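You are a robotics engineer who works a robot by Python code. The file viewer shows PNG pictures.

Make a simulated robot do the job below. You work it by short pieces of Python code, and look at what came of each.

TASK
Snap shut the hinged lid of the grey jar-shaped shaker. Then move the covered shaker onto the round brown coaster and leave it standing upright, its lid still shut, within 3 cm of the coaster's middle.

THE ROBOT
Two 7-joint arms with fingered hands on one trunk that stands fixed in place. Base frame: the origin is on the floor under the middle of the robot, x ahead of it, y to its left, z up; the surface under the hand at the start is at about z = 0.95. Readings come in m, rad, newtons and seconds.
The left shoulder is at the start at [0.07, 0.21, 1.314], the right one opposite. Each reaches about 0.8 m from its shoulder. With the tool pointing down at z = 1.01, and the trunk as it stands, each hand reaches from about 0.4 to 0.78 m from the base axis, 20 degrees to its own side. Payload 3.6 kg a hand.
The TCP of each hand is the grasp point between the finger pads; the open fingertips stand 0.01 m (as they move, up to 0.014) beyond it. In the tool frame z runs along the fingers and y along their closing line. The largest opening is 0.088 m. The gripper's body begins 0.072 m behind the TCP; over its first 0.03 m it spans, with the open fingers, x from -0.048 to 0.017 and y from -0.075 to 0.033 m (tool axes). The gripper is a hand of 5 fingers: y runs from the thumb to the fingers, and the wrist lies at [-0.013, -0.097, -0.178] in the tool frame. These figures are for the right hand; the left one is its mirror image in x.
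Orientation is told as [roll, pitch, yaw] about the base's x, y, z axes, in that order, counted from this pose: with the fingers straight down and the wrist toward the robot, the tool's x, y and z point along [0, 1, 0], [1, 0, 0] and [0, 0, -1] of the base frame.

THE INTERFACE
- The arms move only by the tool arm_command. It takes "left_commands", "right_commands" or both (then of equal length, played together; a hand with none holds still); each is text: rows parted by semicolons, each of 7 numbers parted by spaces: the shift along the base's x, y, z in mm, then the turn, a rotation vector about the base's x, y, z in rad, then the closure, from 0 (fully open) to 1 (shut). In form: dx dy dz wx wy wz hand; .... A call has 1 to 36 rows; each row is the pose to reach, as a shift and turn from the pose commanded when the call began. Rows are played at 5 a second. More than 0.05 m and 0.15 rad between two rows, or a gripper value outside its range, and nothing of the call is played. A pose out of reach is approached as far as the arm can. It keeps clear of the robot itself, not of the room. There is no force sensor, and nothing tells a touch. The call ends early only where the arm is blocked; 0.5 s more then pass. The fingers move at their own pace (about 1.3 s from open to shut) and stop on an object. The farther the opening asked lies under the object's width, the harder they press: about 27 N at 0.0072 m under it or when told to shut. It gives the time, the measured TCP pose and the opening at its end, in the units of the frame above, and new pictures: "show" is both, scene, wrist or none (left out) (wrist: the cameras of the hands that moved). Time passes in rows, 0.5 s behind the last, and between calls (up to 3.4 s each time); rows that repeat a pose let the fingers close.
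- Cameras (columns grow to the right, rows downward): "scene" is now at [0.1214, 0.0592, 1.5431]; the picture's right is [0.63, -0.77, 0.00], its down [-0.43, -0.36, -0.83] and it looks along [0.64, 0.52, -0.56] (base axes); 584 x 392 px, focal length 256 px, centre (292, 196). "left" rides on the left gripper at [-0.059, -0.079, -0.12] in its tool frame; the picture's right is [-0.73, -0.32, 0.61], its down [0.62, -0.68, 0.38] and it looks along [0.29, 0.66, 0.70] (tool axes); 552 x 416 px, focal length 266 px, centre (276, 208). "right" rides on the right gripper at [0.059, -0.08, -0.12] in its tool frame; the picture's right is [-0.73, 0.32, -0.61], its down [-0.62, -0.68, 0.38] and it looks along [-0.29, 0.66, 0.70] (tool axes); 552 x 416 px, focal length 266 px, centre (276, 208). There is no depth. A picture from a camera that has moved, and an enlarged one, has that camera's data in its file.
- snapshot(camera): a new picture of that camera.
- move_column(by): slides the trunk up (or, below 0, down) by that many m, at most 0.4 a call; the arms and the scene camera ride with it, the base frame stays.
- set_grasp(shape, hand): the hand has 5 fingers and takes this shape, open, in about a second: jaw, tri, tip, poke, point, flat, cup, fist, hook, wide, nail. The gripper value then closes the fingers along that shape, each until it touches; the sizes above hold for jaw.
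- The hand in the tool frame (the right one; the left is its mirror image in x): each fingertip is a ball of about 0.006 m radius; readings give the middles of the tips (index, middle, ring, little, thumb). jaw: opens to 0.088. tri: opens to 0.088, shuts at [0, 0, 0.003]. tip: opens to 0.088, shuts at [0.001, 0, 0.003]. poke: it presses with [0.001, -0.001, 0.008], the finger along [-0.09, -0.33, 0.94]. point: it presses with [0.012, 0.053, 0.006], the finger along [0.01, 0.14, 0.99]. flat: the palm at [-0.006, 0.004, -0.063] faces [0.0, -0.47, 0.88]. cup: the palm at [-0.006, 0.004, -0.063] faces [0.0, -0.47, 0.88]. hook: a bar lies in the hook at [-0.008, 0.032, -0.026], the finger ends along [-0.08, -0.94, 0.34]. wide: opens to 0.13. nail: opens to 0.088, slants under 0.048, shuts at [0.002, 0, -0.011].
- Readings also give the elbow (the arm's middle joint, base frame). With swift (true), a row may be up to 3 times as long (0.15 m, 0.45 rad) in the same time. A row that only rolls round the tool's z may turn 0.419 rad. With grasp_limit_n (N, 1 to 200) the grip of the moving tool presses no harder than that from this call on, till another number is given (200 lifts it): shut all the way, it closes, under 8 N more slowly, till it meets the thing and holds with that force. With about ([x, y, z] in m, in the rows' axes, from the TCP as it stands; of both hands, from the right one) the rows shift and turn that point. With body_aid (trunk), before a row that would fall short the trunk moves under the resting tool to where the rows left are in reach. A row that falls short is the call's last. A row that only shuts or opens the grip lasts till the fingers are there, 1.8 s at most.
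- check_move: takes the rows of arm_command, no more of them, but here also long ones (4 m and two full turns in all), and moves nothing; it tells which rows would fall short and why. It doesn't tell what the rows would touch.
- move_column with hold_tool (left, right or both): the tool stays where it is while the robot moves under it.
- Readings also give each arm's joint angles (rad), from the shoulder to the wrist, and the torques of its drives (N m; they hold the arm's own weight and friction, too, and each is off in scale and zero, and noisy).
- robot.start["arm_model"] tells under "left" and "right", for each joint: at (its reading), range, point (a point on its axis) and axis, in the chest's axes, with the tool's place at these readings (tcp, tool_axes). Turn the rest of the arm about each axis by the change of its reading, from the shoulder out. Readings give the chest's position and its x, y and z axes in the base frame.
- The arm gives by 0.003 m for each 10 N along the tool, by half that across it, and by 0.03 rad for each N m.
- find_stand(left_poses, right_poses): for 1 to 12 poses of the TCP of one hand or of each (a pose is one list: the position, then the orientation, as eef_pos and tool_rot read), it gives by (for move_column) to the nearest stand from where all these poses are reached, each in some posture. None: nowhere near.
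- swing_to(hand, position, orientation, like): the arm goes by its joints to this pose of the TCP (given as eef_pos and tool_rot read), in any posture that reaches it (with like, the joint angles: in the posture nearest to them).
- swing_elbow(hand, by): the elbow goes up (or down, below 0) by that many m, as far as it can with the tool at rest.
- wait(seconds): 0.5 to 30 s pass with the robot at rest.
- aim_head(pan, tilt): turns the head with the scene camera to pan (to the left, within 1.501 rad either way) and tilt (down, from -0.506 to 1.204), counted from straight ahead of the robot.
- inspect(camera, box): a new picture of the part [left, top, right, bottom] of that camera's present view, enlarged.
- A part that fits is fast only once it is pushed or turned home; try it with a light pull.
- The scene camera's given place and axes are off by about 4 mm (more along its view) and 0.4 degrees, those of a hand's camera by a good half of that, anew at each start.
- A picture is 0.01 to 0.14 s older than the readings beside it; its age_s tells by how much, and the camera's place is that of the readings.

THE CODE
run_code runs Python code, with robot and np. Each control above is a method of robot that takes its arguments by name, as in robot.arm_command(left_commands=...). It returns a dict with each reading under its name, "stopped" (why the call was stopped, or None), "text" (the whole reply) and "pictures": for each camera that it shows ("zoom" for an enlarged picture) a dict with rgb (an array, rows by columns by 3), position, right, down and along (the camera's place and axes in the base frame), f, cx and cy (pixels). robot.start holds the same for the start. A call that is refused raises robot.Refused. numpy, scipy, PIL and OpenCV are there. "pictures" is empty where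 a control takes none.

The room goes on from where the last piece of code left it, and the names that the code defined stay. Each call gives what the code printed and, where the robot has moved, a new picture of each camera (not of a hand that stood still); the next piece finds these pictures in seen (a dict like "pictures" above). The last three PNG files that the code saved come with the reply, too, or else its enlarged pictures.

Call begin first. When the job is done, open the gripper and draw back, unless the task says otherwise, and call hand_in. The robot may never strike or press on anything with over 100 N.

Request:
begin()

```text
The code runs in /workdir/runs/start0.
clock: 0.0
left_eef_pos: [0.344, 0.4823, 1.4019]
left_tool_rot: [-0.002, 0.003, -0.001]
left_gripper_width: 0.0876
left_shape: jaw
left_fingertips: [[-0.0053, 0.0485, 0.0023], [0.0087, 0.0498, 0.0026], [0.0229, 0.0496, -0.0009], [0.036, 0.048, -0.0164], [-0.0004, -0.0497, 0.0016]]
left_joint angles: [0.78, 2.061, -0.236, 1.763, 2.037, -1.407, 0.059]
left_joint torques: [1.39, 7.73, 5.45, -2.03, 0.01, 0.48, -0.03]
left_elbow: [-0.0084, 0.4853, 1.4327]
right_eef_pos: [0.4104, 0.0158, 1.4021]
right_tool_rot: [-0.001, 0.003, 0.0]
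right_gripper_width: 0.0877
right_shape: jaw
right_fingertips: [[0.0048, 0.0497, 0.0015], [-0.009, 0.0495, 0.0026], [-0.0222, 0.0508, -0.0001], [-0.0368, 0.0473, -0.016], [-0.0002, -0.0501, 0.0009]]
right_joint angles: [2.592, 0.321, -1.784, 1.803, -1.243, 1.408, -1.726]
right_joint torques: [8.05, 1.96, 5.08, -3.3, -0.49, -0.09, -0.02]
right_elbow: [0.2304, -0.2793, 1.5677]
trunk travel left (down, up): [-0.85, 0.09]
chest position: [0.0022, 0.002, 1.3146]
chest axes: [[1.0, 0.0004, -0.0014], [-0.0004, 1.0, -0.0016], [0.0014, 0.0016, 1.0]]
head pan, tilt: [0.686, 0.595]
at 0 s; pictures: scene, right, left
```

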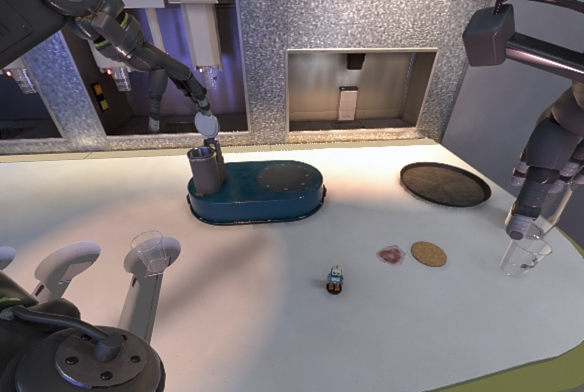

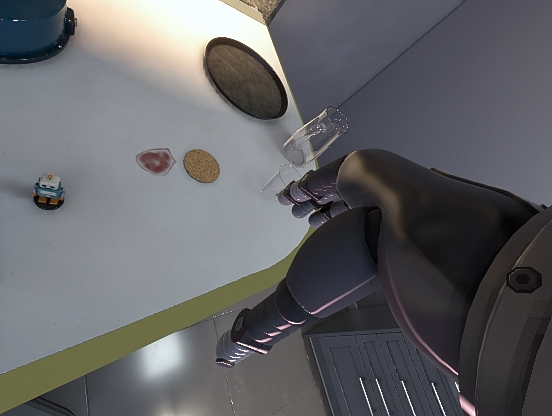

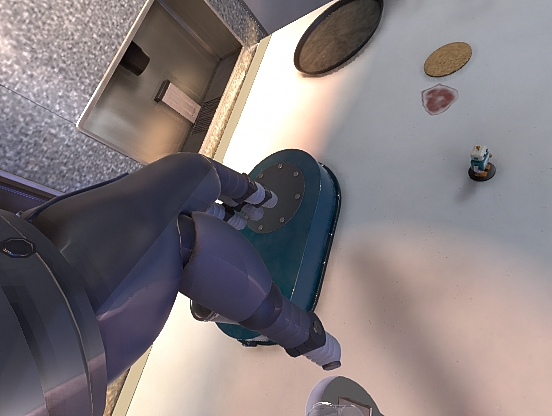

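```python
print(robot.start.keys())
for k,v in robot.start['pictures'].items():
    print(k,{a:b for a,b in v.items() if a!='rgb'})
print(robot.start['arm_model'])
r=robot.inspect(camera='scene',box=[160,95,260,215])
r2=robot.inspect(camera='scene',box=[150,60,350,240])
print(r['text'])
```

```text
dict_keys(['stopped', 'text', 'clock', 'left_eef_pos', 'left_tool_rot', 'left_gripper_width', 'left_shape', 'left_fingertips', 'left_joint angles', 'left_joint torques', 'left_elbow', 'right_eef_pos', 'right_tool_rot', 'right_gripper_width', 'right_shape', 'right_fingertips', 'right_joint angles', 'right_joint torques', 'right_elbow', 'trunk travel left (down, up)', 'chest position', 'chest axes', 'head pan, tilt', 'pictures', 'arm_model'])
scene {'position': array([0.1214, 0.0592, 1.5431]), 'right': array([ 6.340e-01, -7.733e-01,  3.000e-04]), 'down': array([-0.435 , -0.3569, -0.8267]), 'along': array([ 0.6394,  0.524 , -0.5627]), 'f': 256.3, 'cx': 292.0, 'cy': 196.0, 'age_s': 0.1}
right {'position': array([0.3323, 0.0756, 1.5232]), 'right': array([ 0.3253, -0.7254,  0.6067]), 'down': array([-0.6815, -0.6246, -0.3813]), 'along': array([ 0.6555, -0.2894, -0.6976]), 'f': 266.2, 'cx': 276.0, 'cy': 208.0, 'age_s': 0.125}
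left {'position': array([0.2661, 0.4257, 1.5213]), 'right': array([-0.3231, -0.7264, -0.6066]), 'down': array([-0.6818,  0.6232, -0.383 ]), 'along': array([ 0.6562,  0.2898, -0.6967]), 'f': 266.2, 'cx': 276.0, 'cy': 208.0, 'age_s': 0.128}
{'left': {'at': [0.77929, 2.06141, -0.23597, 1.76191, 2.03767, -1.40743, 0.05986], 'range': [[-1.15192, 2.96706], [-0.40143, 2.56563], [-2.56563, 2.56563], [0.03491, 2.51327], [-2.86234, 2.86234], [-1.41372, 1.41372], [-3.00197, 3.00197]], 'point': [[0.0682, 0.1403, 0.0005], [0.0682, 0.2082, 0.0006], [0.0376, 0.2894, 0.0315], [-0.0092, 0.4818, 0.1193], [0.0682, 0.502, 0.1752], [0.2432, 0.4901, 0.2671], [0.2764, 0.4902, 0.2233]], 'axis': [[0.0, -1.0, -0.0016], [0.7104, -0.0011, 0.7038], [0.3316, -0.8815, -0.3361], [0.4375, 0.4594, -0.7731], [-0.8836, 0.0601, -0.4643], [-0.0479, -0.9981, -0.038], [-0.6032, -0.0015, 0.7976]], 'slides': [False, False, False, False, False, False, False], 'tcp': [0.3404, 0.4779, 0.0895], 'tool_axes': [[0.0001, 1.0, 0.0019], [1.0, -0.0001, 0.0018], [0.0018, 0.0019, -1.0]]}, 'right': {'at': [2.59129, 0.32201, -1.78338, 1.80258, -1.24215, 1.40848, -1.72543], 'range': [[-1.15192, 2.96706], [-0.40143, 2.56563], [-2.56563, 2.56563], [0.03491, 2.51327], [-2.86234, 2.86234], [-1.41372, 1.41372], [-3.00197, 3.00197]], 'point': [[0.0682, -0.1444, 0.0], [0.0682, -0.2123, -0.0001], [0.1137, -0.2416, 0.0743], [0.2299, -0.2828, 0.2525], [0.2666, -0.1947, 0.2733], [0.3099, -0.0016, 0.2664], [0.343, -0.0015, 0.2225]], 'axis': [[0.0, -1.0, -0.0016], [0.8531, 0.0008, -0.5217], [0.4949, -0.3177, 0.8088], [-0.7991, 0.1992, 0.5672], [0.2185, 0.9752, -0.0347], [-0.788, 0.1554, -0.5957], [0.6033, 0.0021, -0.7975]], 'slides': [False, False, False, False, False, False, False], 'tcp': [0.4071, 0.0115, 0.0888], 'tool_axes': [[-0.0002,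 1.0, 0.0025], [1.0, 0.0002, 0.0018], [0.0018, 0.0025, -1.0]]}}
3.27 times; it has an f, cx and cy of its own
at 0 s; pictures: 002_zoom.png, 003_zoom.png
```

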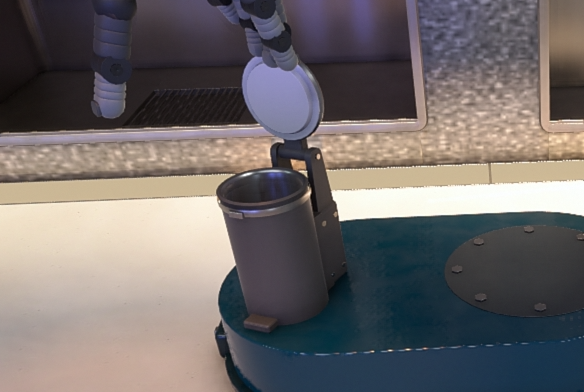

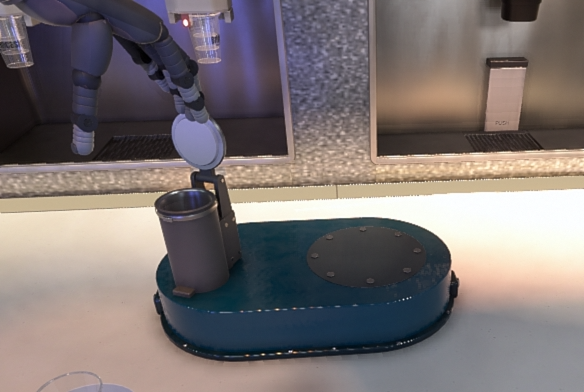

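```python
import numpy as np, cv2
from PIL import Image
from scipy.spatial.transform import Rotation as Rot
np.set_printoptions(precision=4,suppress=True,linewidth=160)
def ray(p,u,v):
    d=np.array(p['along'])+np.array(p['right'])*(u-p['cx'])/p['f']+np.array(p['down'])*(v-p['cy'])/p['f']
    return np.array(p['position']),d/np.linalg.norm(d)
def onz(p,u,v,z):
    o,d=ray(p,u,v); return o+d*(z-o[2])/d[2]
def proj(p,X):
    X=np.array(X,float)-p['position']; z=X@p['along']
    return np.stack([p['cx']+p['f']*(X@p['right'])/z,p['cy']+p['f']*(X@p['down'])/z],-1)
def tri(obs):
    A=np.zeros((3,3));b=np.zeros(3)
    rs=[ray(*o) for o in obs]
    for o,d in rs:
        M=np.eye(3)-np.outer(d,d);A+=M;b+=M@o
    X=np.linalg.solve(A,b)
    return X,[float(np.linalg.norm(np.cross(X-o,d))) for o,d in rs]
def save(p,name,s=1):
    im=Image.fromarray(np.asarray(p['rgb']).astype(np.uint8))
    if s!=1: im=im.resize((int(im.width*s),int(im.height*s)),Image.LANCZOS)
    im.save(name)
S0=robot.start['pictures']
z1=robot.inspect(camera='scene',box=[165,135,262,200])['pictures']['zoom']
z2=robot.inspect(camera='scene',box=[165,102,262,167])['pictures']['zoom']
z3=robot.inspect(camera='scene',box=[310,210,470,310])['pictures']['zoom']
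save(z1,'a.png',2);save(z2,'b.png',2);save(z3,'c.png',1.5)
for n,(u,v) in dict(coaster=(428,254),toy=(334,287),stain=(391,254),glassL=(153,270),glassR=(512,272)).items():
    print(n,onz(S0['scene'],u,v,0.95))
print(tri([(S0['scene'],428.5,254),(S0['right'],201,165.5),(S0['left'],448,59)]))
```

```text
coaster [0.8156 0.0852 0.95  ]
toy [0.5293 0.2466 0.95  ]
stain [0.7431 0.1735 0.95  ]
glassL [0.2472 0.681  0.95  ]
glassR [ 0.8959 -0.1212  0.95  ]
(array([0.8015, 0.0849, 0.9599]), [0.002638974048323925, 0.000907134918483342, 0.0022588522401260484])
at 0 s; pictures: a.png, b.png, c.png
```

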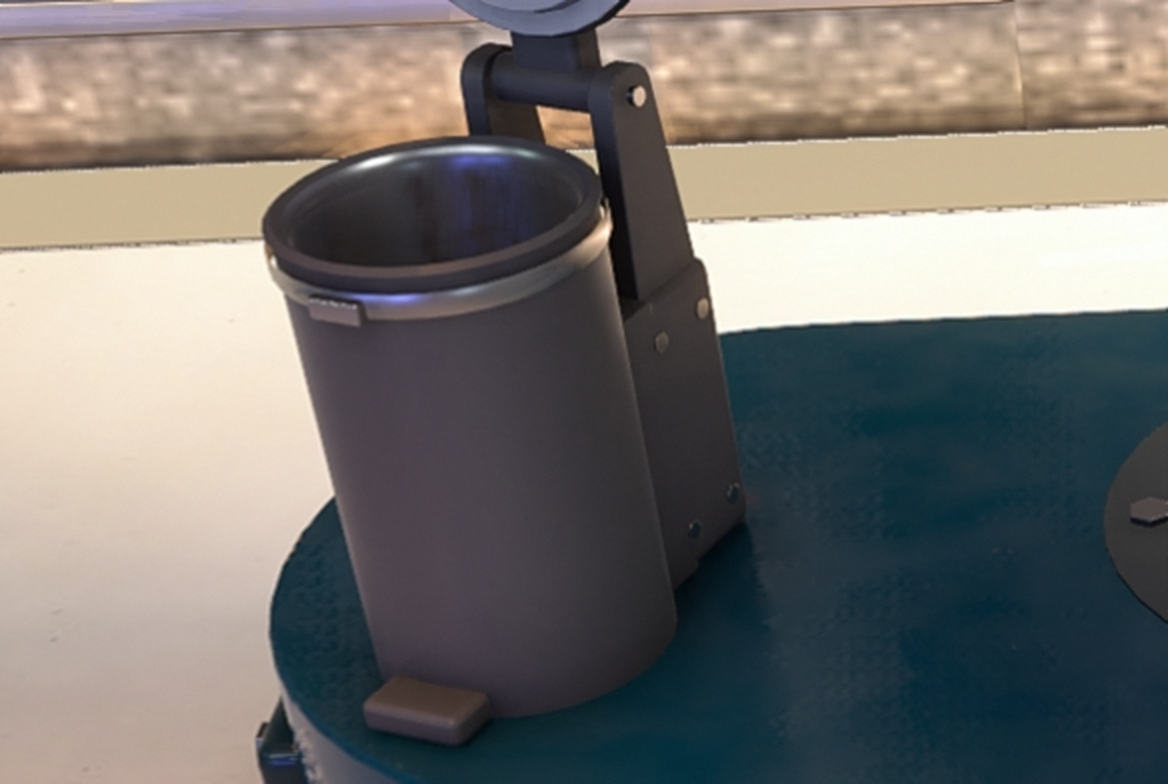

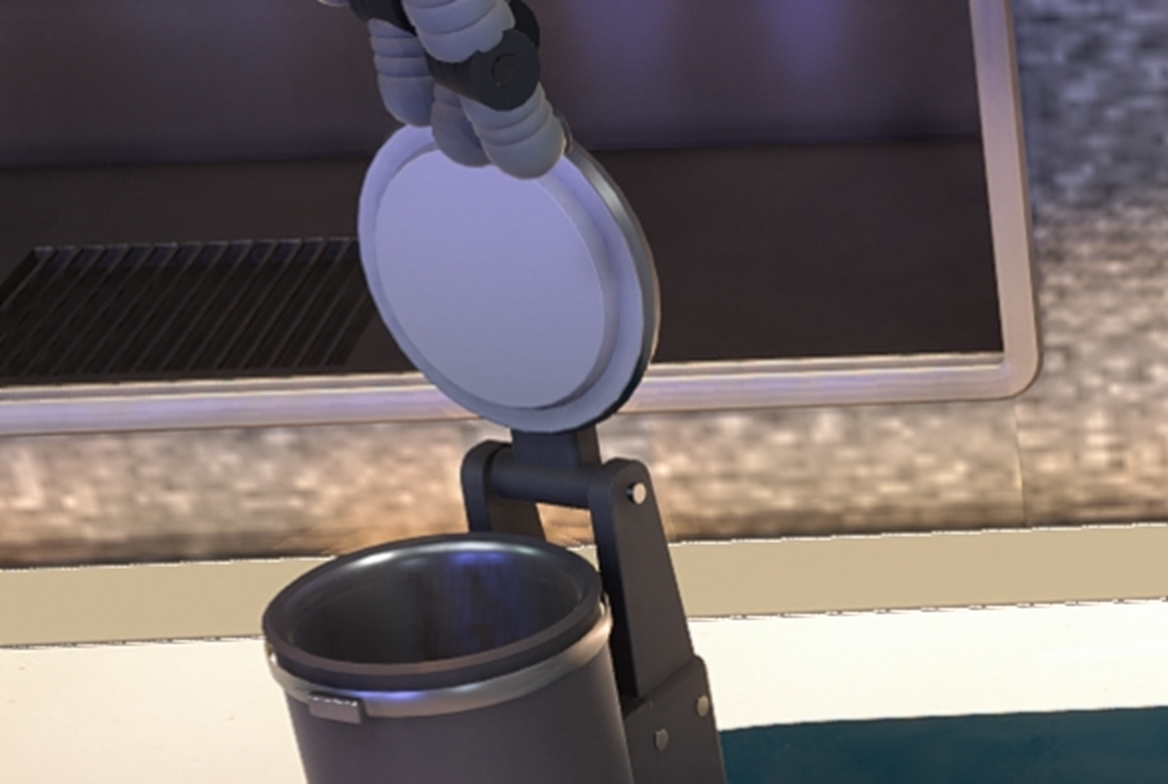

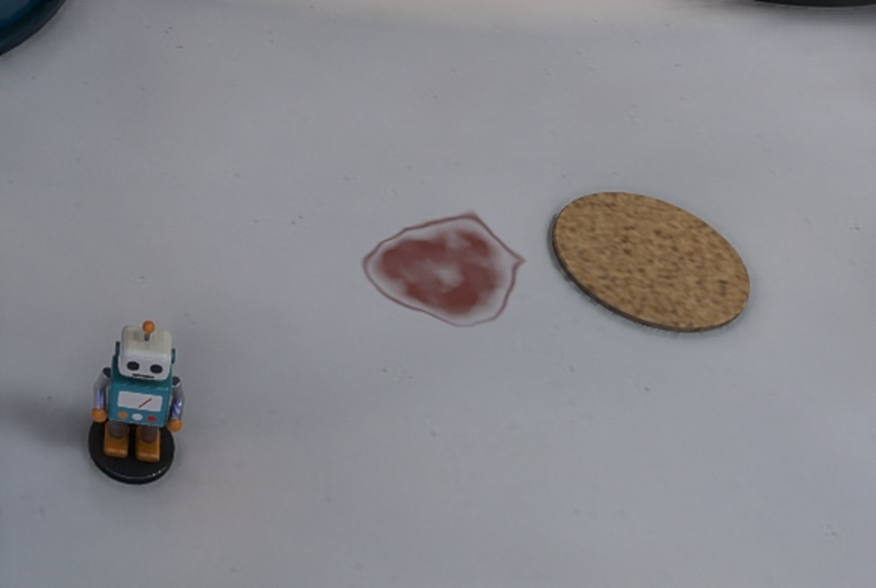

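```python
for z in (1.0,1.03,1.06): print(z,onz(S0['scene'],208,187,z), onz(S0['scene'],285,177,z))
H1=robot.aim_head(pan=1.1,tilt=0.55)['pictures']['scene'];save(H1,'a.png',2)
H2=robot.aim_head(pan=0.1,tilt=0.7)['pictures']['scene'];save(H2,'b.png',2)
H3=robot.aim_head(pan=0.8,tilt=0.5)['pictures']['scene'];save(H3,'c.png',2)
for h in (H1,H2,H3): print(h['position'])
```

```text
1.0 [0.5761 0.863  1.    ] [0.8301 0.6783 1.    ]
1.03 [0.551  0.8186 1.03  ] [0.791  0.6441 1.03  ]
1.06 [0.5259 0.7742 1.06  ] [0.7518 0.6099 1.06  ]
[0.0934 0.0833 1.5471]
[0.1375 0.0108 1.5339]
[0.1164 0.0683 1.5519]
at 4 s; pictures: scene, a.png, b.png, c.png
```

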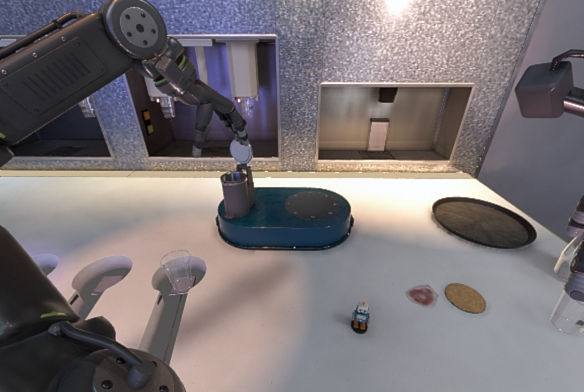

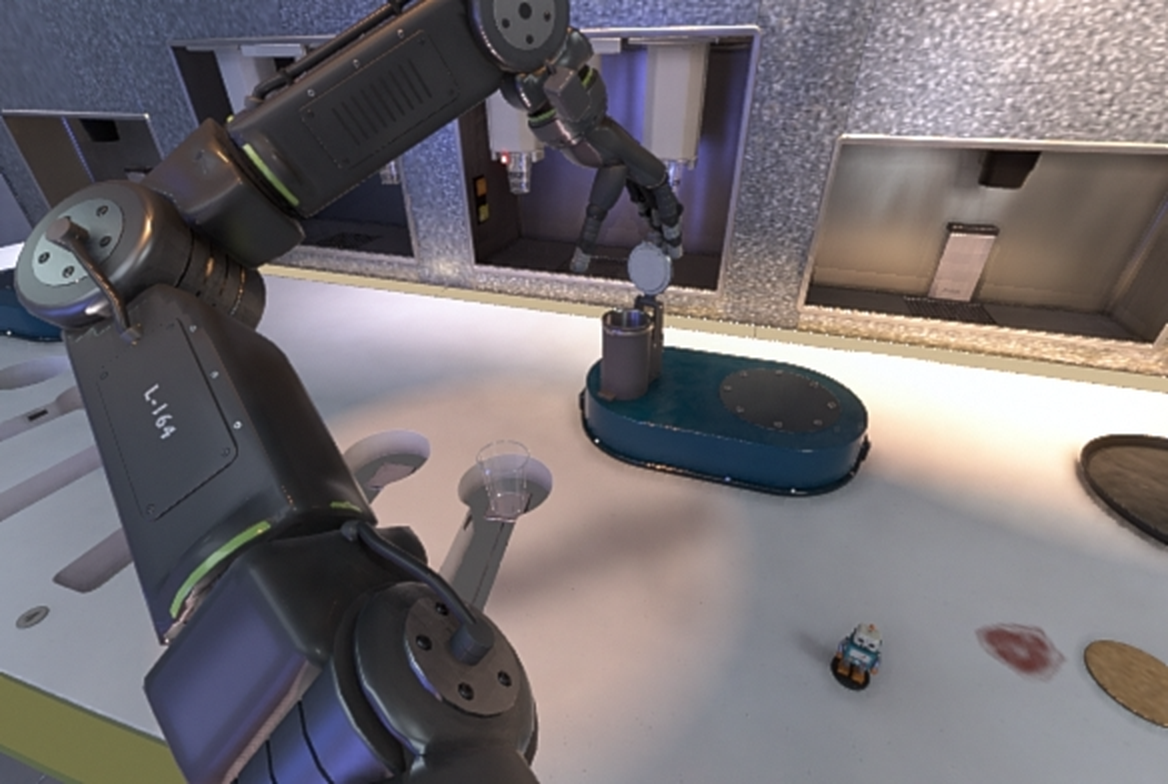

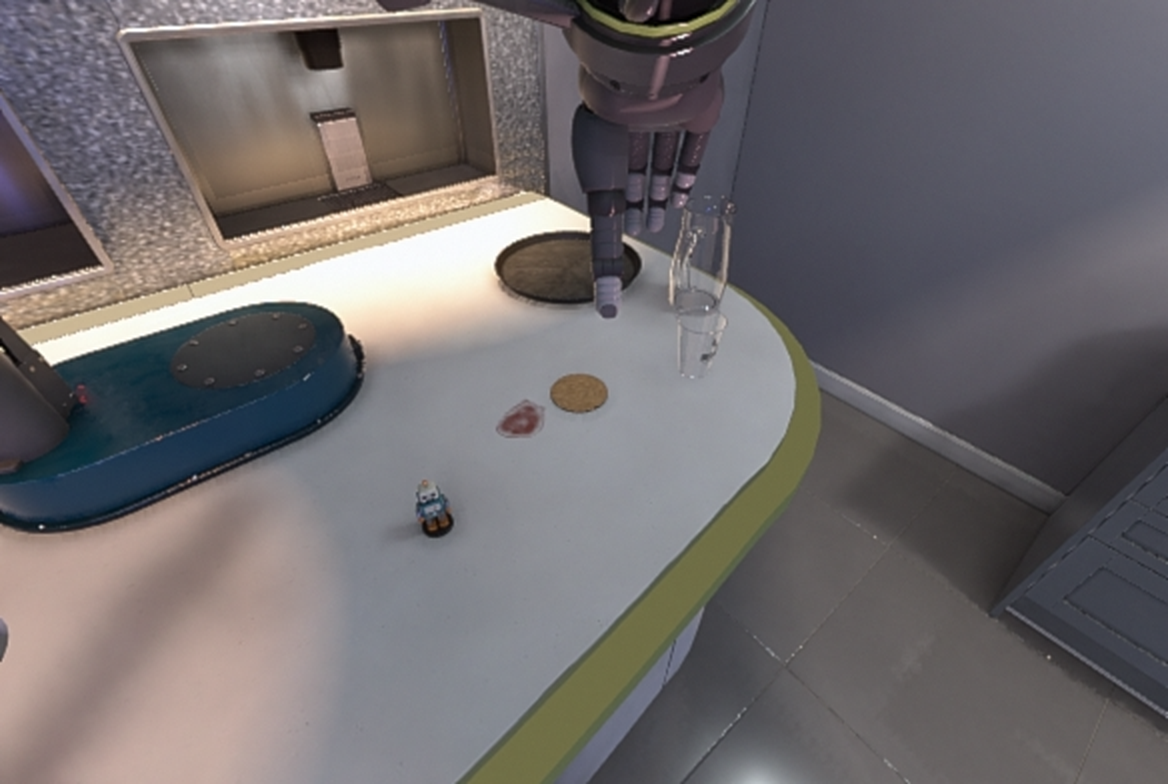

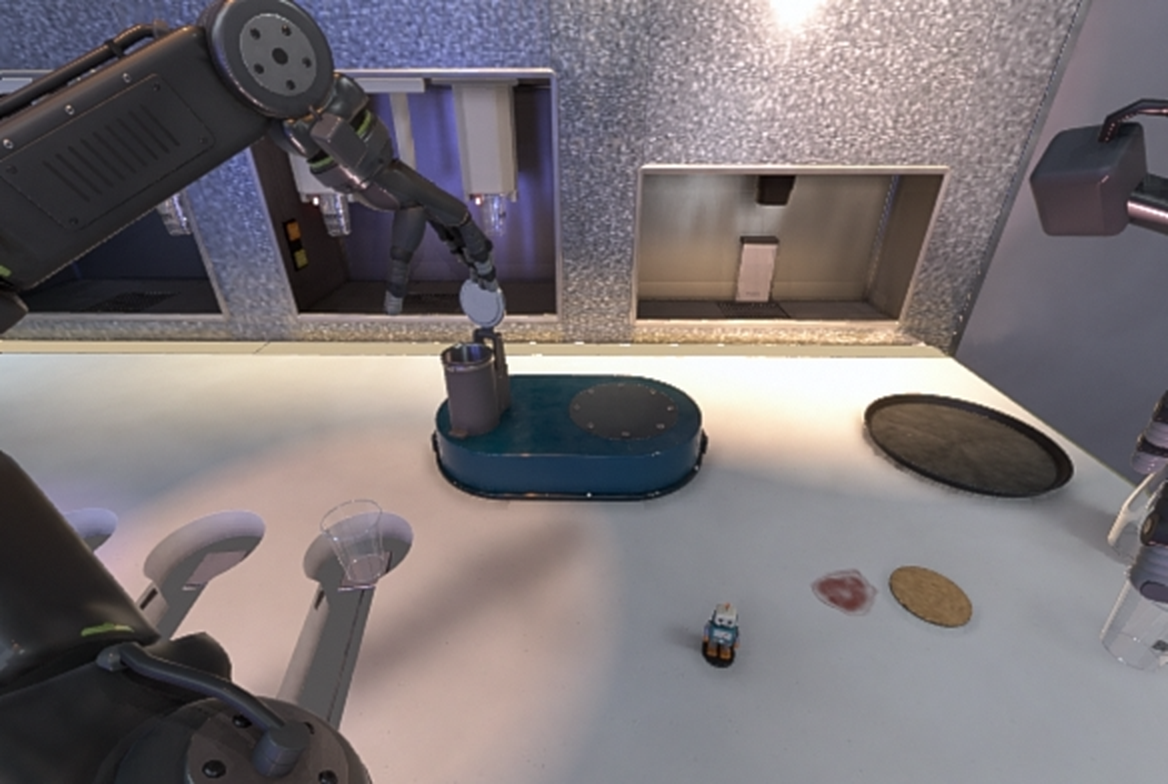

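```python
R0=np.array([[0,1,0],[1,0,0],[0,0,-1]],float).T
def Rof(rpy): return Rot.from_euler('xyz',rpy).as_matrix()@R0
def rpyof(R): return Rot.from_matrix(R@R0.T).as_euler('xyz')
ST={'r':robot.start}
def upd(r): ST['r']=r; return r
def pose(h): 
    r=ST['r']; return np.array(r[h+'_eef_pos']),Rof(r[h+'_tool_rot'])
CMD={h:pose(h) for h in('left','right')}
GR={'left':0.0,'right':0.0}
def mkrows(h,wps,step=0.03,astep=0.1):
    p0,Q0=CMD[h]; rows=[]; p,Q,g=p0,Q0,GR[h]
    for w in wps:
        p1=np.array(w[0],float) if w[0] is not None else p
        Q1=w[1] if len(w)>1 and w[1] is not None else Q
        g1=w[2] if len(w)>2 and w[2] is not None else g
        rv=Rot.from_matrix(Q1@Q.T).as_rotvec()
        n=max(1,int(np.ceil(max(np.linalg.norm(p1-p)/step,np.linalg.norm(rv)/astep)-1e-6)))
        for i in range(1,n+1):
            t=i/n; pp=p+(p1-p)*t; QQ=Rot.from_rotvec(rv*t).as_matrix()@Q
            rows.append((pp,QQ,g+(g1-g)*t))
        p,Q,g=p1,Q1,g1
    return rows
def txt(h,rows):
    p0,Q0=CMD[h]
    return '; '.join(' '.join('%.4f'%x for x in list((p-p0)*1000)+list(Rot.from_matrix(Q@Q0.T).as_rotvec())+[g]) for p,Q,g in rows)
def brief(r,h):
    print(h,'pos',r[h+'_eef_pos'],'rot',r[h+'_tool_rot'],'w',r[h+'_gripper_width'],'stopped',r['stopped'],'\n  q',r[h+'_joint angles'],'elbow',r[h+'_elbow'],'\n  tau',r[h+'_joint torques'],'chest',r['chest position'])
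def go(h,wps,step=0.03,astep=0.1,show=None,quiet=False,**kw):
    rows=mkrows(h,wps,step,astep)
    while rows:
        part,rows=rows[:36],rows[36:]
        a={h+'_commands':txt(h,part)}
        if show and not rows: a['show']=show
        r=upd(robot.arm_command(**a,**kw))
        CMD[h]=(part[-1][0],part[-1][1]);GR[h]=part[-1][2]
        if r['stopped']:
            print('STOPPED',r['text']); CMD[h]=pose(h); break
    if not quiet: brief(r,h)
    return r
def chk(h,wps,step=0.1,astep=0.3):
    r=robot.check_move(**{h+'_commands':txt(h,mkrows(h,wps,step,astep))}); print(r['text']); return r
robot.aim_head(pan=0.3,tilt=0.6)
p=robot.snapshot(camera='scene')['pictures']['scene']
c=proj(p,[0.56,0.79,1.08]);print(c)
z=robot.inspect(camera='scene',box=[max(0,int(c[0]-60)),int(c[1]-45),int(c[0]+60),int(c[1]+45)])['pictures']['zoom'];save(z,'a.png',2)
chk('left',[([0.344,0.4823,1.40],Rof([0,0,0.9]))])
```

```text
[ 93.912  204.4907]
every row is in reach
left fingertips at the last pose, as now bent (base frame): [[0.377, 0.516, 1.398], [0.367, 0.526, 1.397], [0.356, 0.534, 1.4], [0.344, 0.541, 1.416], [0.312, 0.442, 1.399]]
at 6 s; pictures: scene, a.png
```

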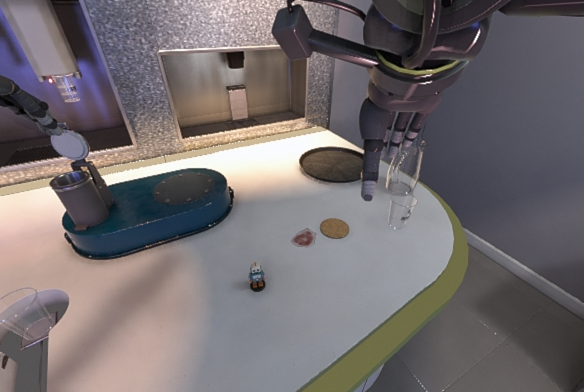

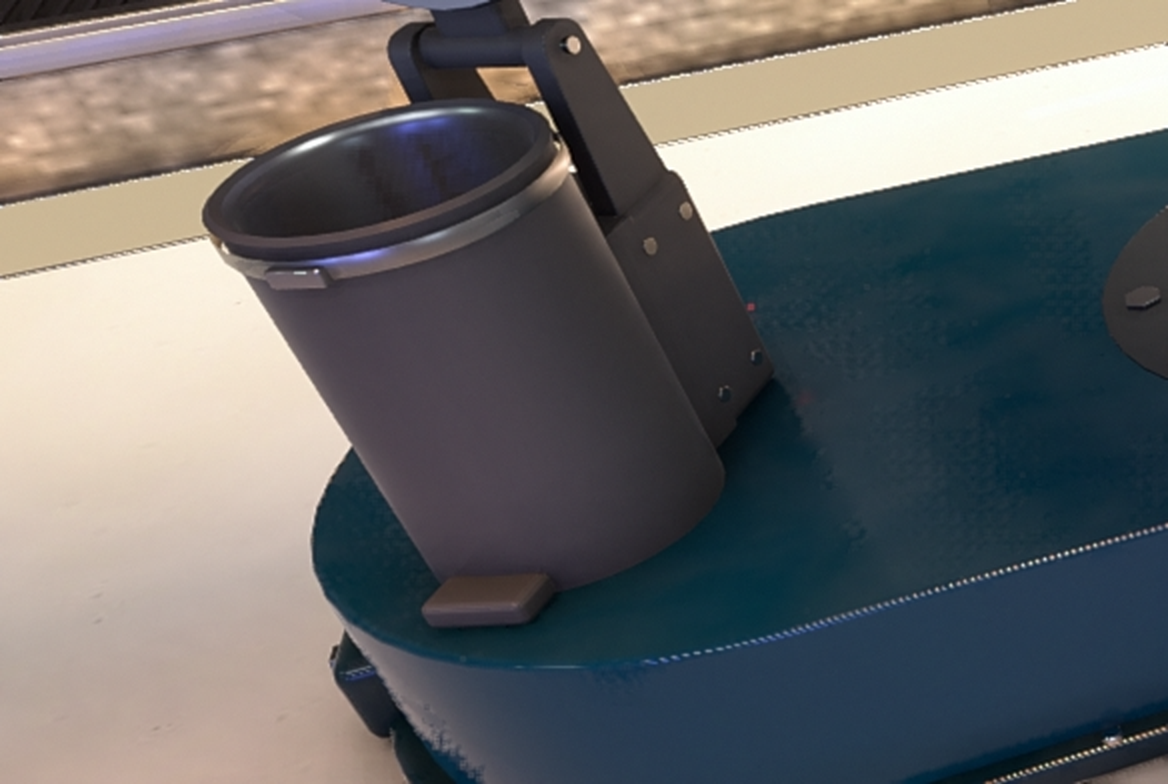

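```python
r=go('left',[([0.344,0.4823,1.40],Rof([0,0,0.9]))],show='wrist')
L1=r['pictures']['left']
c=proj(L1,[0.55,0.81,1.13]);print(c)
ZL1=robot.inspect(camera='left',box=[int(c[0]-100),int(c[1]-75),int(c[0]+100),int(c[1]+75)])['pictures']['zoom'];save(ZL1,'a.png',2)
robot.aim_head(pan=0.95,tilt=0.5)
```

```text
left pos [0.3421, 0.4801, 1.4001] rot [0.006, 0.0, 0.899] w 0.0876 stopped None 
  q [0.494, 2.491, -0.241, 1.936, 1.916, -1.262, 1.004] elbow [-0.021, 0.3994, 1.5379] 
  tau [1.86, 7.35, 4.14, -3.73, -0.3, 0.17, -0.03] chest [0.0022, 0.0009, 1.3139]
[283.2196 162.5151]
at 10 s; pictures: scene, left, a.png
```

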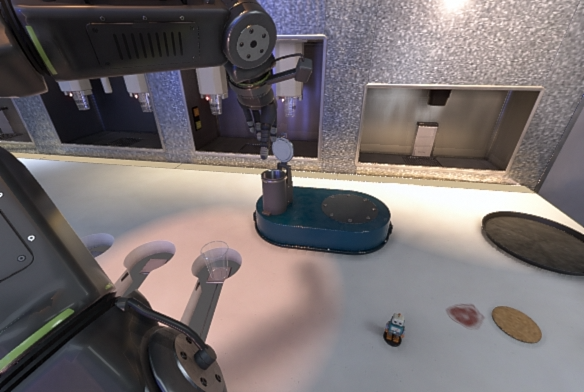

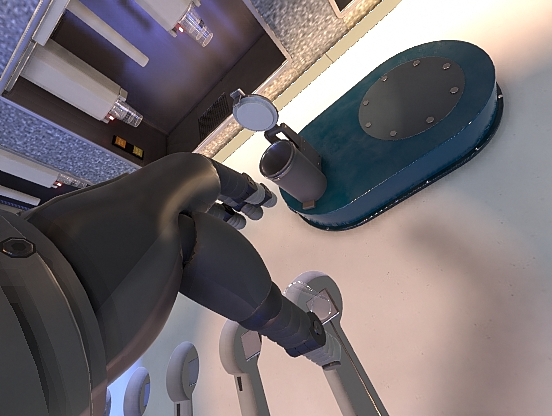

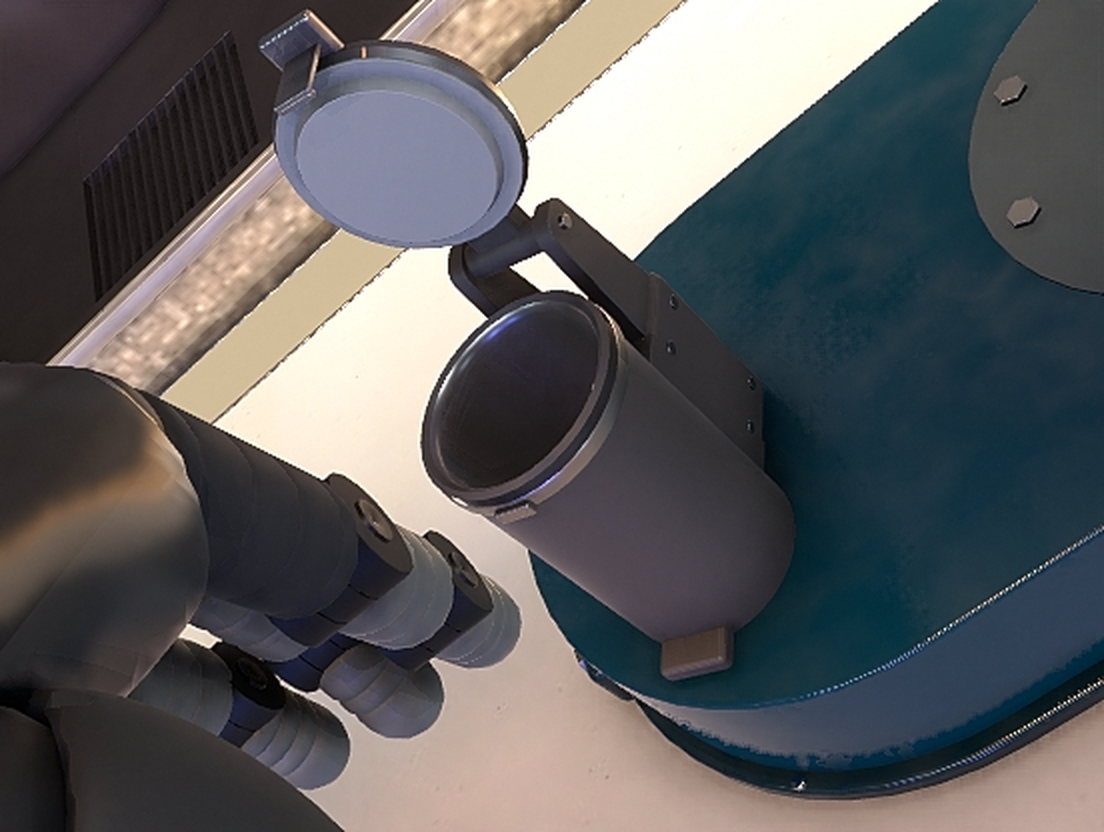

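```python
F={'pin':((637,97),(565,220)),'catch':((335,311),(516,512)),'r1':((661,342),(670,347)),'r2':((703,308),(673,301)),'r3':((694,529),(750,427)),'r4':((732,493),(751,383)),'foot':((427,703),(697,648))}
for k,(a,b) in F.items():
    print(k,tri([(z1,a[0]/2,a[1]/2),(ZL1,b[0]/2,b[1]/2)]))
print(tri([(z2,487/2,274/2),(ZL1,396/2,162/2)]))
print(tri([(z1,432/2,208/2),(ZL1,518/2,398/2)]))
chk('left',[([0.52,0.55,1.38],Rof([0,0,1.45]))])
```

```text
pin (array([0.5848, 0.7555, 1.2108]), [0.00041669750627745984, 0.00041669750627735646])
catch (array([0.4812, 0.7475, 1.1878]), [0.0015201293934674657, 0.0015201293934675435])
r1 (array([0.5774, 0.7538, 1.1393]), [0.0001673132898867395, 0.00016731328988661592])
r2 (array([0.5977, 0.7606, 1.1401]), [1.6739329394457504e-05, 1.6739329394121273e-05])
r3 (array([0.5774, 0.7539, 1.0773]), [6.303548708260287e-05, 6.30354870825485e-05])
r4 (array([0.5978, 0.7616, 1.0779]), [9.551441361170949e-05, 9.551441361151394e-05])
foot (array([0.481 , 0.7481, 1.0672]), [0.001643102995947265, 0.0016431029959469462])
(array([0.5627, 0.7702, 1.275 ]), [0.0017886909798856484, 0.0017886909798858375])
(array([0.5177, 0.7535, 1.2019]), [0.0017736928523846283, 0.0017736928523843418])
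every row is in reach
left fingertips at the last pose, as now bent (base frame): [[0.53, 0.597, 1.378], [0.516, 0.599, 1.377], [0.502, 0.601, 1.38], [0.489, 0.6, 1.396], [0.513, 0.499, 1.379]]
at 10 s; pictures: scene
```

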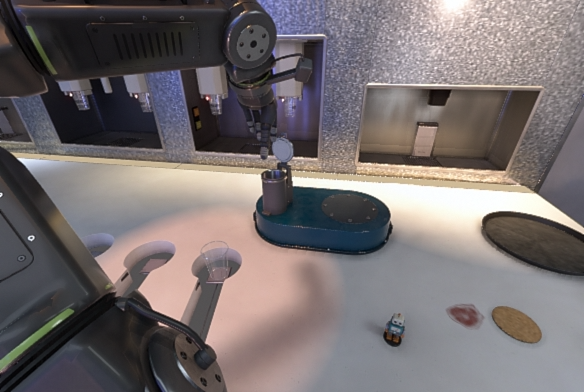

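```python
r=go('left',[([0.55,0.55,1.36],Rof([0,0,1.75]))],show='wrist')
L2=r['pictures']['left']
c=proj(L2,[0.54,0.765,1.19]);print(c)
ZL2=robot.inspect(camera='left',box=[int(c[0]-130),int(c[1]-98),int(c[0]+130),int(c[1]+98)])['pictures']['zoom'];save(ZL2,'a.png',2)
```

```text
left pos [0.4974, 0.5329, 1.3677] rot [0.002, -0.002, 1.538] w 0.0876 stopped None 
  q [-0.375, 2.56, 0.051, 1.239, 1.934, -1.412, 1.471] elbow [0.1912, 0.3763, 1.5437] 
  tau [9.79, 7.23, 2.67, -4.26, -0.53, 0.08, 0.02] chest [0.0037, 0.0019, 1.3156]
[316.6229 157.552 ]
at 12 s; pictures: scene, left, a.png
```

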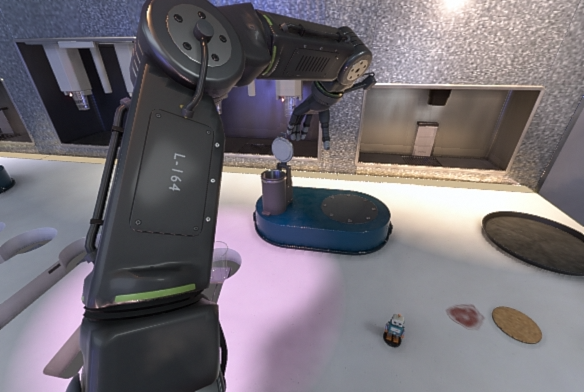

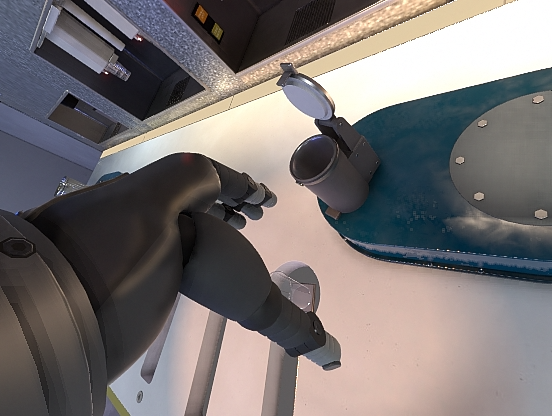

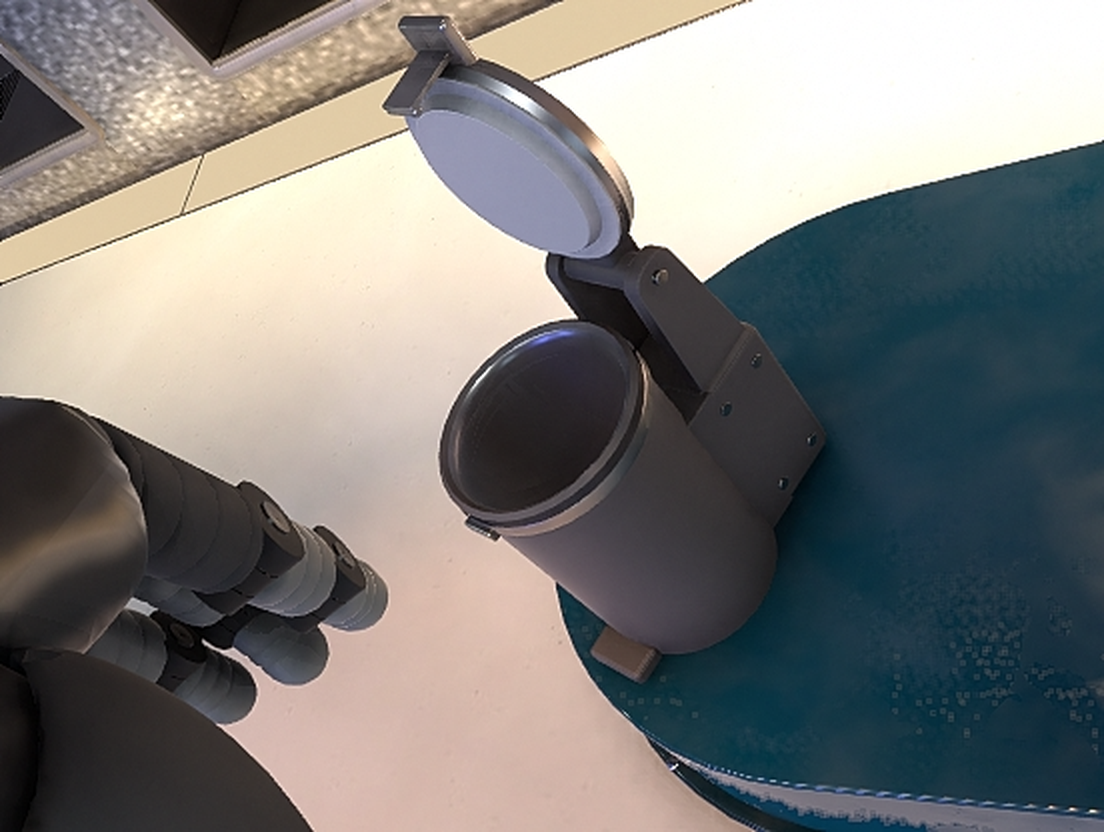

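```python
print(r['text'])
F={'pin':((637,97),(565,220),(660,276)),'catch':((335,311),(516,512),(482,528)),'r1':((661,342),(670,347),(726,409)),'r2':((703,308),(673,301),(757,360)),'r3':((694,529),(750,427),(782,483)),'r4':((732,493),(751,383),(813,439)),'foot':((427,703),(697,648),(627,649))}
for k,(a,b,c) in F.items():
    print(k,tri([(z1,a[0]/2,a[1]/2),(ZL1,b[0]/2,b[1]/2),(ZL2,c[0]/2,c[1]/2)]))
G={'tabL':((261,45),(401,18)),'tabR':((309,11),(446,17)),'hookL':((273,111),(384,109)),'hookR':((312,91),(418,112)),'plug':((396,162),(498,182)),'rim':((518,398),(541,422))}
for k,(b,c) in G.items():
    print(k,tri([(ZL1,b[0]/2,b[1]/2),(ZL2,c[0]/2,c[1]/2)]))
```

```text
clock: 12.3
left_eef_pos: [0.4974, 0.5329, 1.3677]
left_tool_rot: [0.002, -0.002, 1.538]
left_gripper_width: 0.0876
left_shape: jaw
left_fingertips: [[-0.0053, 0.0485, 0.0023], [0.0087, 0.0498, 0.0026], [0.0229, 0.0496, -0.0009], [0.036, 0.048, -0.0164], [-0.0004, -0.0497, 0.0016]]
left_joint angles: [-0.375, 2.56, 0.051, 1.239, 1.934, -1.412, 1.471]
left_joint torques: [9.79, 7.23, 2.67, -4.26, -0.53, 0.08, 0.02]
left_elbow: [0.1912, 0.3763, 1.5437]
left hand out of reach, approached as far as the arm can: row 7 (row 7: joint 2, 6 at its end (1 is at the shoulder); short by 0.006 m and 0.035 rad)
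right_eef_pos: [0.4099, 0.0162, 1.4019]
right_tool_rot: [-0.003, 0.003, 0.0]
right_gripper_width: 0.0877
right_shape: jaw
right_fingertips: [[0.0048, 0.0497, 0.0015], [-0.009, 0.0495, 0.0026], [-0.0222, 0.0508, -0.0001], [-0.0368, 0.0473, -0.016], [-0.0002, -0.0501, 0.0009]]
right_joint angles: [2.594, 0.321, -1.782, 1.808, -1.241, 1.41, -1.721]
right_joint torques: [7.99, 2.57, 4.91, -3.26, -0.45, -0.03, -0.09]
right_elbow: [0.2303, -0.2799, 1.5686]
left joints allow a turn about the tool's z of: [2.094, 0.0]
trunk travel left (down, up): [-0.85, 0.09]
chest position: [0.0037, 0.0019, 1.3156]
chest axes: [[1.0, 0.0, -0.0024], [0.0, 1.0, -0.0014], [0.0024, 0.0014, 1.0]]
head pan, tilt: [0.949, 0.497]
pin (array([0.5984, 0.7742, 1.1983]), [0.0033581384644223483, 0.0030276818947464162, 0.0021550423925380657])
catch (array([0.4892, 0.7626, 1.1767]), [0.0038065063196832524, 0.003122192150001173, 0.0022315200247931353])
r1 (array([0.5878, 0.7678, 1.1278]), [0.0030265570340061347, 0.0028883793090347877, 0.002387115897968629])
r2 (array([0.6093, 0.7758, 1.128 ]), [0.0029730196050784656, 0.0030834824273878523, 0.0022974991810533023])
r3 (array([0.5876, 0.7678, 1.0647]), [0.0027919096056950713, 0.003434850064797627, 0.002257848283083998])
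r4 (array([0.6093, 0.7762, 1.0643]), [0.0032628378095871068, 0.0034181069245219613, 0.0027995796174708027])
foot (array([0.4882, 0.7606, 1.055 ]), [0.003966250534813573, 0.0033040941496098345, 0.0026874273529220206])
tabL (array([0.5898, 0.8183, 1.3117]), [0.0012721340775123187, 0.0012721340775123987])
tabR (array([0.5979, 0.7953, 1.3127]), [0.001079583333042993, 0.0010795833330431135])
hookL (array([0.5674, 0.805 , 1.3032]), [0.00012726667933384142, 0.00012726667933397393])
hookR (array([0.574 , 0.7897, 1.302 ]), [0.0003750792928077022, 0.0003750792928077952])
plug (array([0.5797, 0.7965, 1.2583]), [0.0007158304987666237, 0.0007158304987664408])
rim (array([0.5344, 0.7843, 1.1746]), [0.0003210002644955159, 0.0003210002644954028])
at 12 s; pictures: none, as the robot has not moved
```

```python
from scipy.optimize import least_squares
AM=robot.start['arm_model']
def fk(h,q,chest=None,full=False):
    m=AM[h]; R=np.eye(3); t=np.zeros(3); pts=[]; axs=[]
    for i in range(7):
        a=np.array(m['axis'][i]);a=a/np.linalg.norm(a); p=np.array(m['point'][i])
        pts.append(R@p+t); axs.append(R@a)
        Ri=Rot.from_rotvec(a*(q[i]-m['at'][i])).as_matrix()
        t=R@(p-Ri@p)+t; R=R@Ri
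    c=np.array(ST['r']['chest position']) if chest is None else np.array(chest)
    C=np.array(ST['r']['chest axes']).T
    P=C@(R@np.array(m['tcp'])+t)+c; Q=C@R@np.array(m['tool_axes']).T
    if full: return P,Q,np.array(pts)@C.T+c,np.array(axs)@C.T
    return P,Q
def ik(h,P,Q,q0,chest=None,w=0.002,margin=0.03):
    rg=np.array(AM[h]['range']); q0=np.clip(q0,rg[:,0]+margin+1e-4,rg[:,1]-margin-1e-4)
    def f(q):
        p,R=fk(h,q,chest); return np.r_[p-P,0.2*Rot.from_matrix(R@Q.T).as_rotvec(),w*(q-q0)]
    s=least_squares(f,q0,bounds=(rg[:,0]+margin,rg[:,1]-margin))
    e=f(s.x); return s.x,np.linalg.norm(e[:3]),np.linalg.norm(e[3:6])/0.2
P,Q=fk('left',r['left_joint angles']);print(P,rpyof(Q))
def go(h,wps,step=0.03,astep=0.1,show=None,quiet=False,**kw):
    rows=mkrows(h,wps,step,astep)
    while rows:
        part,rows=rows[:36],rows[36:]
        a={h+'_commands':txt(h,part)}
        if show and not rows: a['show']=show
        r=upd(robot.arm_command(**a,**kw))
        CMD[h]=(part[-1][0],part[-1][1]);GR[h]=part[-1][2]
        odd=[l for l in r['text'].split('\n') if 'reach' in l or 'block' in l or 'short' in l or 'back' in l]
        if r['stopped'] or odd:
            print('ODD',r['stopped'],odd); CMD[h]=pose(h); break
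    if not quiet: brief(r,h)
    return r
CMD['left']=pose('left')
def frame(az,el,roll):
    # tool z at azimuth az, dipped by el; roll 0: fingers above the thumb (palm down); +90: left hand with palm to the right
    az,el,roll=np.radians([az,el,roll])
    z=np.array([np.cos(az)*np.cos(el),np.sin(az)*np.cos(el),-np.sin(el)])
    x=np.array([-np.sin(az),np.cos(az),0]); y=np.cross(z,x)
    return Rot.from_rotvec(-z*roll).as_matrix()@np.stack([x,y,z],1)
print(frame(0,90,0),frame(19,0,90))
print(fk('left',np.zeros(7),full=True))
```

```text
[0.4961 0.5305 1.3716] [ 0.0026 -0.0049  1.535 ]
[[ 0.  1.  0.]
 [ 1.  0.  0.]
 [ 0.  0. -1.]] [[-0.     -0.3256  0.9455]
 [ 0.      0.9455  0.3256]
 [-1.      0.      0.    ]]
(array([0.0414, 0.1978, 0.5176]), array([[-0.0001,  0.7981, -0.6026],
       [ 1.    ,  0.0002,  0.0002],
       [ 0.0003, -0.6026, -0.7981]]), array([[0.0719, 0.1422, 1.3157],
       [0.0719, 0.2101, 1.3157],
       [0.0717, 0.2101, 1.2236],
       [0.1007, 0.2101, 1.009 ],
       [0.0714, 0.2102, 0.9159],
       [0.0712, 0.2103, 0.7178],
       [0.0712, 0.2103, 0.6629]]), array([[-0.    , -1.    , -0.0002],
       [ 1.    ,  0.    , -0.001 ],
       [ 0.0009, -0.0002,  1.    ],
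       [ 0.    , -1.    , -0.0002],
       [ 0.001 , -0.0002,  1.    ],
       [ 0.    , -1.    , -0.0002],
       [ 0.001 , -0.0003,  1.    ]]))
at 12 s; pictures: none, as the robot has not moved
```

```python
rng=np.random.default_rng(0)
def iks(h,P,Q,chest=None,n=12,show=True):
    rg=np.array(AM[h]['range']); out=[]
    for i in range(n):
        q0=rng.uniform(rg[:,0],rg[:,1])*0.8
        q,ep,er=ik(h,np.array(P),Q,q0,chest,w=0.0003)
        out.append((ep+0.2*er,q,fk(h,q,chest,True)[2][3]))
    out.sort(key=lambda o:o[0])
    if show:
        for o in out[:4]: print('  %.4f'%o[0],o[1].round(2),o[2].round(3))
    return out
sh=np.array([0.072,0.21,1.3157])
def wd(P,Q,dz=0): 
    w=np.array(P)+Q@np.array([0.0122,-0.0972,-0.1776]); return w,np.linalg.norm(w-sh-[0,0,dz])
for n,P,Q in [('grasp',[0.533,0.78,1.13],frame(19,10,90)),('grasp20',[0.533,0.78,1.13],frame(19,20,90)),('place',[0.80,0.085,1.04],frame(-35,10,90)),('place0',[0.80,0.085,1.04],frame(0,10,90)),('press',[0.515,0.775,1.2],frame(50,62,0)),('push',[0.611,0.776,1.265],frame(74,0,-90))]:
    print(n,[round(wd(P,Q,dz)[1],3) for dz in (0,-0.1,-0.2)],wd(P,Q)[0])
    iks('left',P,Q,n=6)
```

```text
grasp [np.float64(0.557), np.float64(0.536), np.float64(0.533)] [0.3973 0.6305 1.1488]
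  0.0000 [ 0.4   0.8   0.38  0.96 -0.37 -0.41  2.32] [0.178 0.437 1.136]
  0.0000 [ 0.78  0.46  1.1   0.96  0.07 -0.32  0.88] [0.267 0.369 1.138]
  0.0007 [ 1.01  0.39  1.45  0.96 -2.83  0.36 -2.97] [0.304 0.354 1.174]
  0.0007 [ 1.01  0.39  1.45  0.96 -2.83  0.36 -2.97] [0.304 0.354 1.174]
grasp20 [np.float64(0.554), np.float64(0.538), np.float64(0.54)] [0.4029 0.6324 1.1793]
  0.0000 [ 0.62  0.61  0.73  0.99 -0.19 -0.54  1.51] [0.228 0.403 1.132]
  0.0000 [ 0.52  0.71  0.55  0.99 -0.16 -0.57  1.75] [0.204 0.422 1.135]
  0.0000 [ 1.5   1.33 -2.02  0.99  0.12 -0.59 -2.97] [0.168 0.502 1.296]
  0.0000 [ 1.5   1.33 -2.02  0.99  0.12 -0.59 -2.97] [0.168 0.502 1.296]
place [np.float64(0.595), np.float64(0.56), np.float64(0.54)] [0.5992 0.1069 1.0588]
  0.0000 [ 0.9  -0.22  0.2   0.45  0.79  0.18  0.41] [0.325 0.148 1.151]
  0.0000 [ 0.89 -0.19  0.04  0.45  1.06  0.21  0.29] [0.325 0.154 1.149]
  0.0046 [ 1.1  -0.2   1.1   0.06  2.57 -0.36 -2.22] [0.35  0.174 1.189]
  0.0046 [ 1.13 -0.2   2.09  0.06  1.55 -0.39 -2.18] [0.342 0.174 1.173]
place0 [np.float64(0.647), np.float64(0.614), np.float64(0.597)] [ 0.623  -0.0122  1.0588]
  0.0516 [ 1.09 -0.25 -1.01  0.19 -0.75 -0.97 -2.96] [0.337 0.111 1.195]
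  0.0517 [ 1.04 -0.34  0.08  0.19  1.3   0.87  0.14] [0.337 0.111 1.195]
  0.0517 [ 1.04 -0.33 -0.01  0.19  1.4   0.88  0.14] [0.337 0.111 1.195]
  0.0520 [ 1.21 -0.37  2.54  0.16 -1.24  0.86  0.37] [0.336 0.114 1.19 ]
press [np.float64(0.55), np.float64(0.558), np.float64(0.583)] [0.3969 0.6532 1.3112]
  0.0000 [-0.94  1.75  0.74  1.02  0.88 -0.53  1.02] [0.145 0.508 1.342]
  0.0000 [ 1.14  0.54  1.04  1.02 -0.3  -0.92 -0.52] [0.304 0.39  1.224]
  0.0000 [-1.12  1.73  0.99  1.02  0.85 -0.56  0.97] [0.143 0.509 1.332]
  0.0000 [ 1.25  1.43 -1.18  1.02  0.77 -0.65  0.82] [0.142 0.51  1.304]
push [np.float64(0.58), np.float64(0.582), np.float64(0.601)] [0.4686 0.6321 1.2772]
  0.0000 [ 1.6   0.48  1.82  0.72  0.04 -0.55  2.84] [0.331 0.376 1.316]
  0.0000 [ 1.41  1.16 -1.44  0.72 -0.32 -0.21  0.3 ] [0.219 0.48  1.296]
  0.0000 [ 1.13  0.58  0.82  0.72  0.44 -0.43 -2.51] [0.301 0.397 1.229]
  0.0028 [-1.12  2.25 -0.    0.74 -0.46 -0.42  1.65] [0.258 0.448 1.373]
at 12 s; pictures: none, as the robot has not moved
```

```python
w=[([0.40,0.56,1.35],frame(19,60,90)),([0.36,0.66,1.30],frame(19,30,90))]
c=chk('left',w)
if 'every row' in c['text']:
    r=go('left',w,show='wrist')
    L3=r['pictures']['left']
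    c=proj(L3,[0.55,0.785,1.18]);print(c)
    ZL3=robot.inspect(camera='left',box=[int(c[0]-130),int(c[1]-98),int(c[0]+130),int(c[1]+98)])['pictures']['zoom'];save(ZL3,'a.png',2)
```

```text
every row is in reach
left fingertips at the last pose, as now bent (base frame): [[0.348, 0.707, 1.305], [0.342, 0.706, 1.292], [0.333, 0.703, 1.281], [0.314, 0.694, 1.278], [0.377, 0.612, 1.301]]
left pos [0.3579, 0.6564, 1.3001] rot [-1.05, -0.002, 1.901] w 0.0876 stopped None 
  q [0.881, 2.224, -1.021, 2.096, 0.677, -0.96, 2.798] elbow [-0.0479, 0.4696, 1.4318] 
  tau [0.24, 7.45, 6.05, -1.68, -0.53, -0.09, -0.03] chest [0.0011, 0.0022, 1.3136]
[381.1798 268.407 ]
at 15 s; pictures: scene, left, a.png
```

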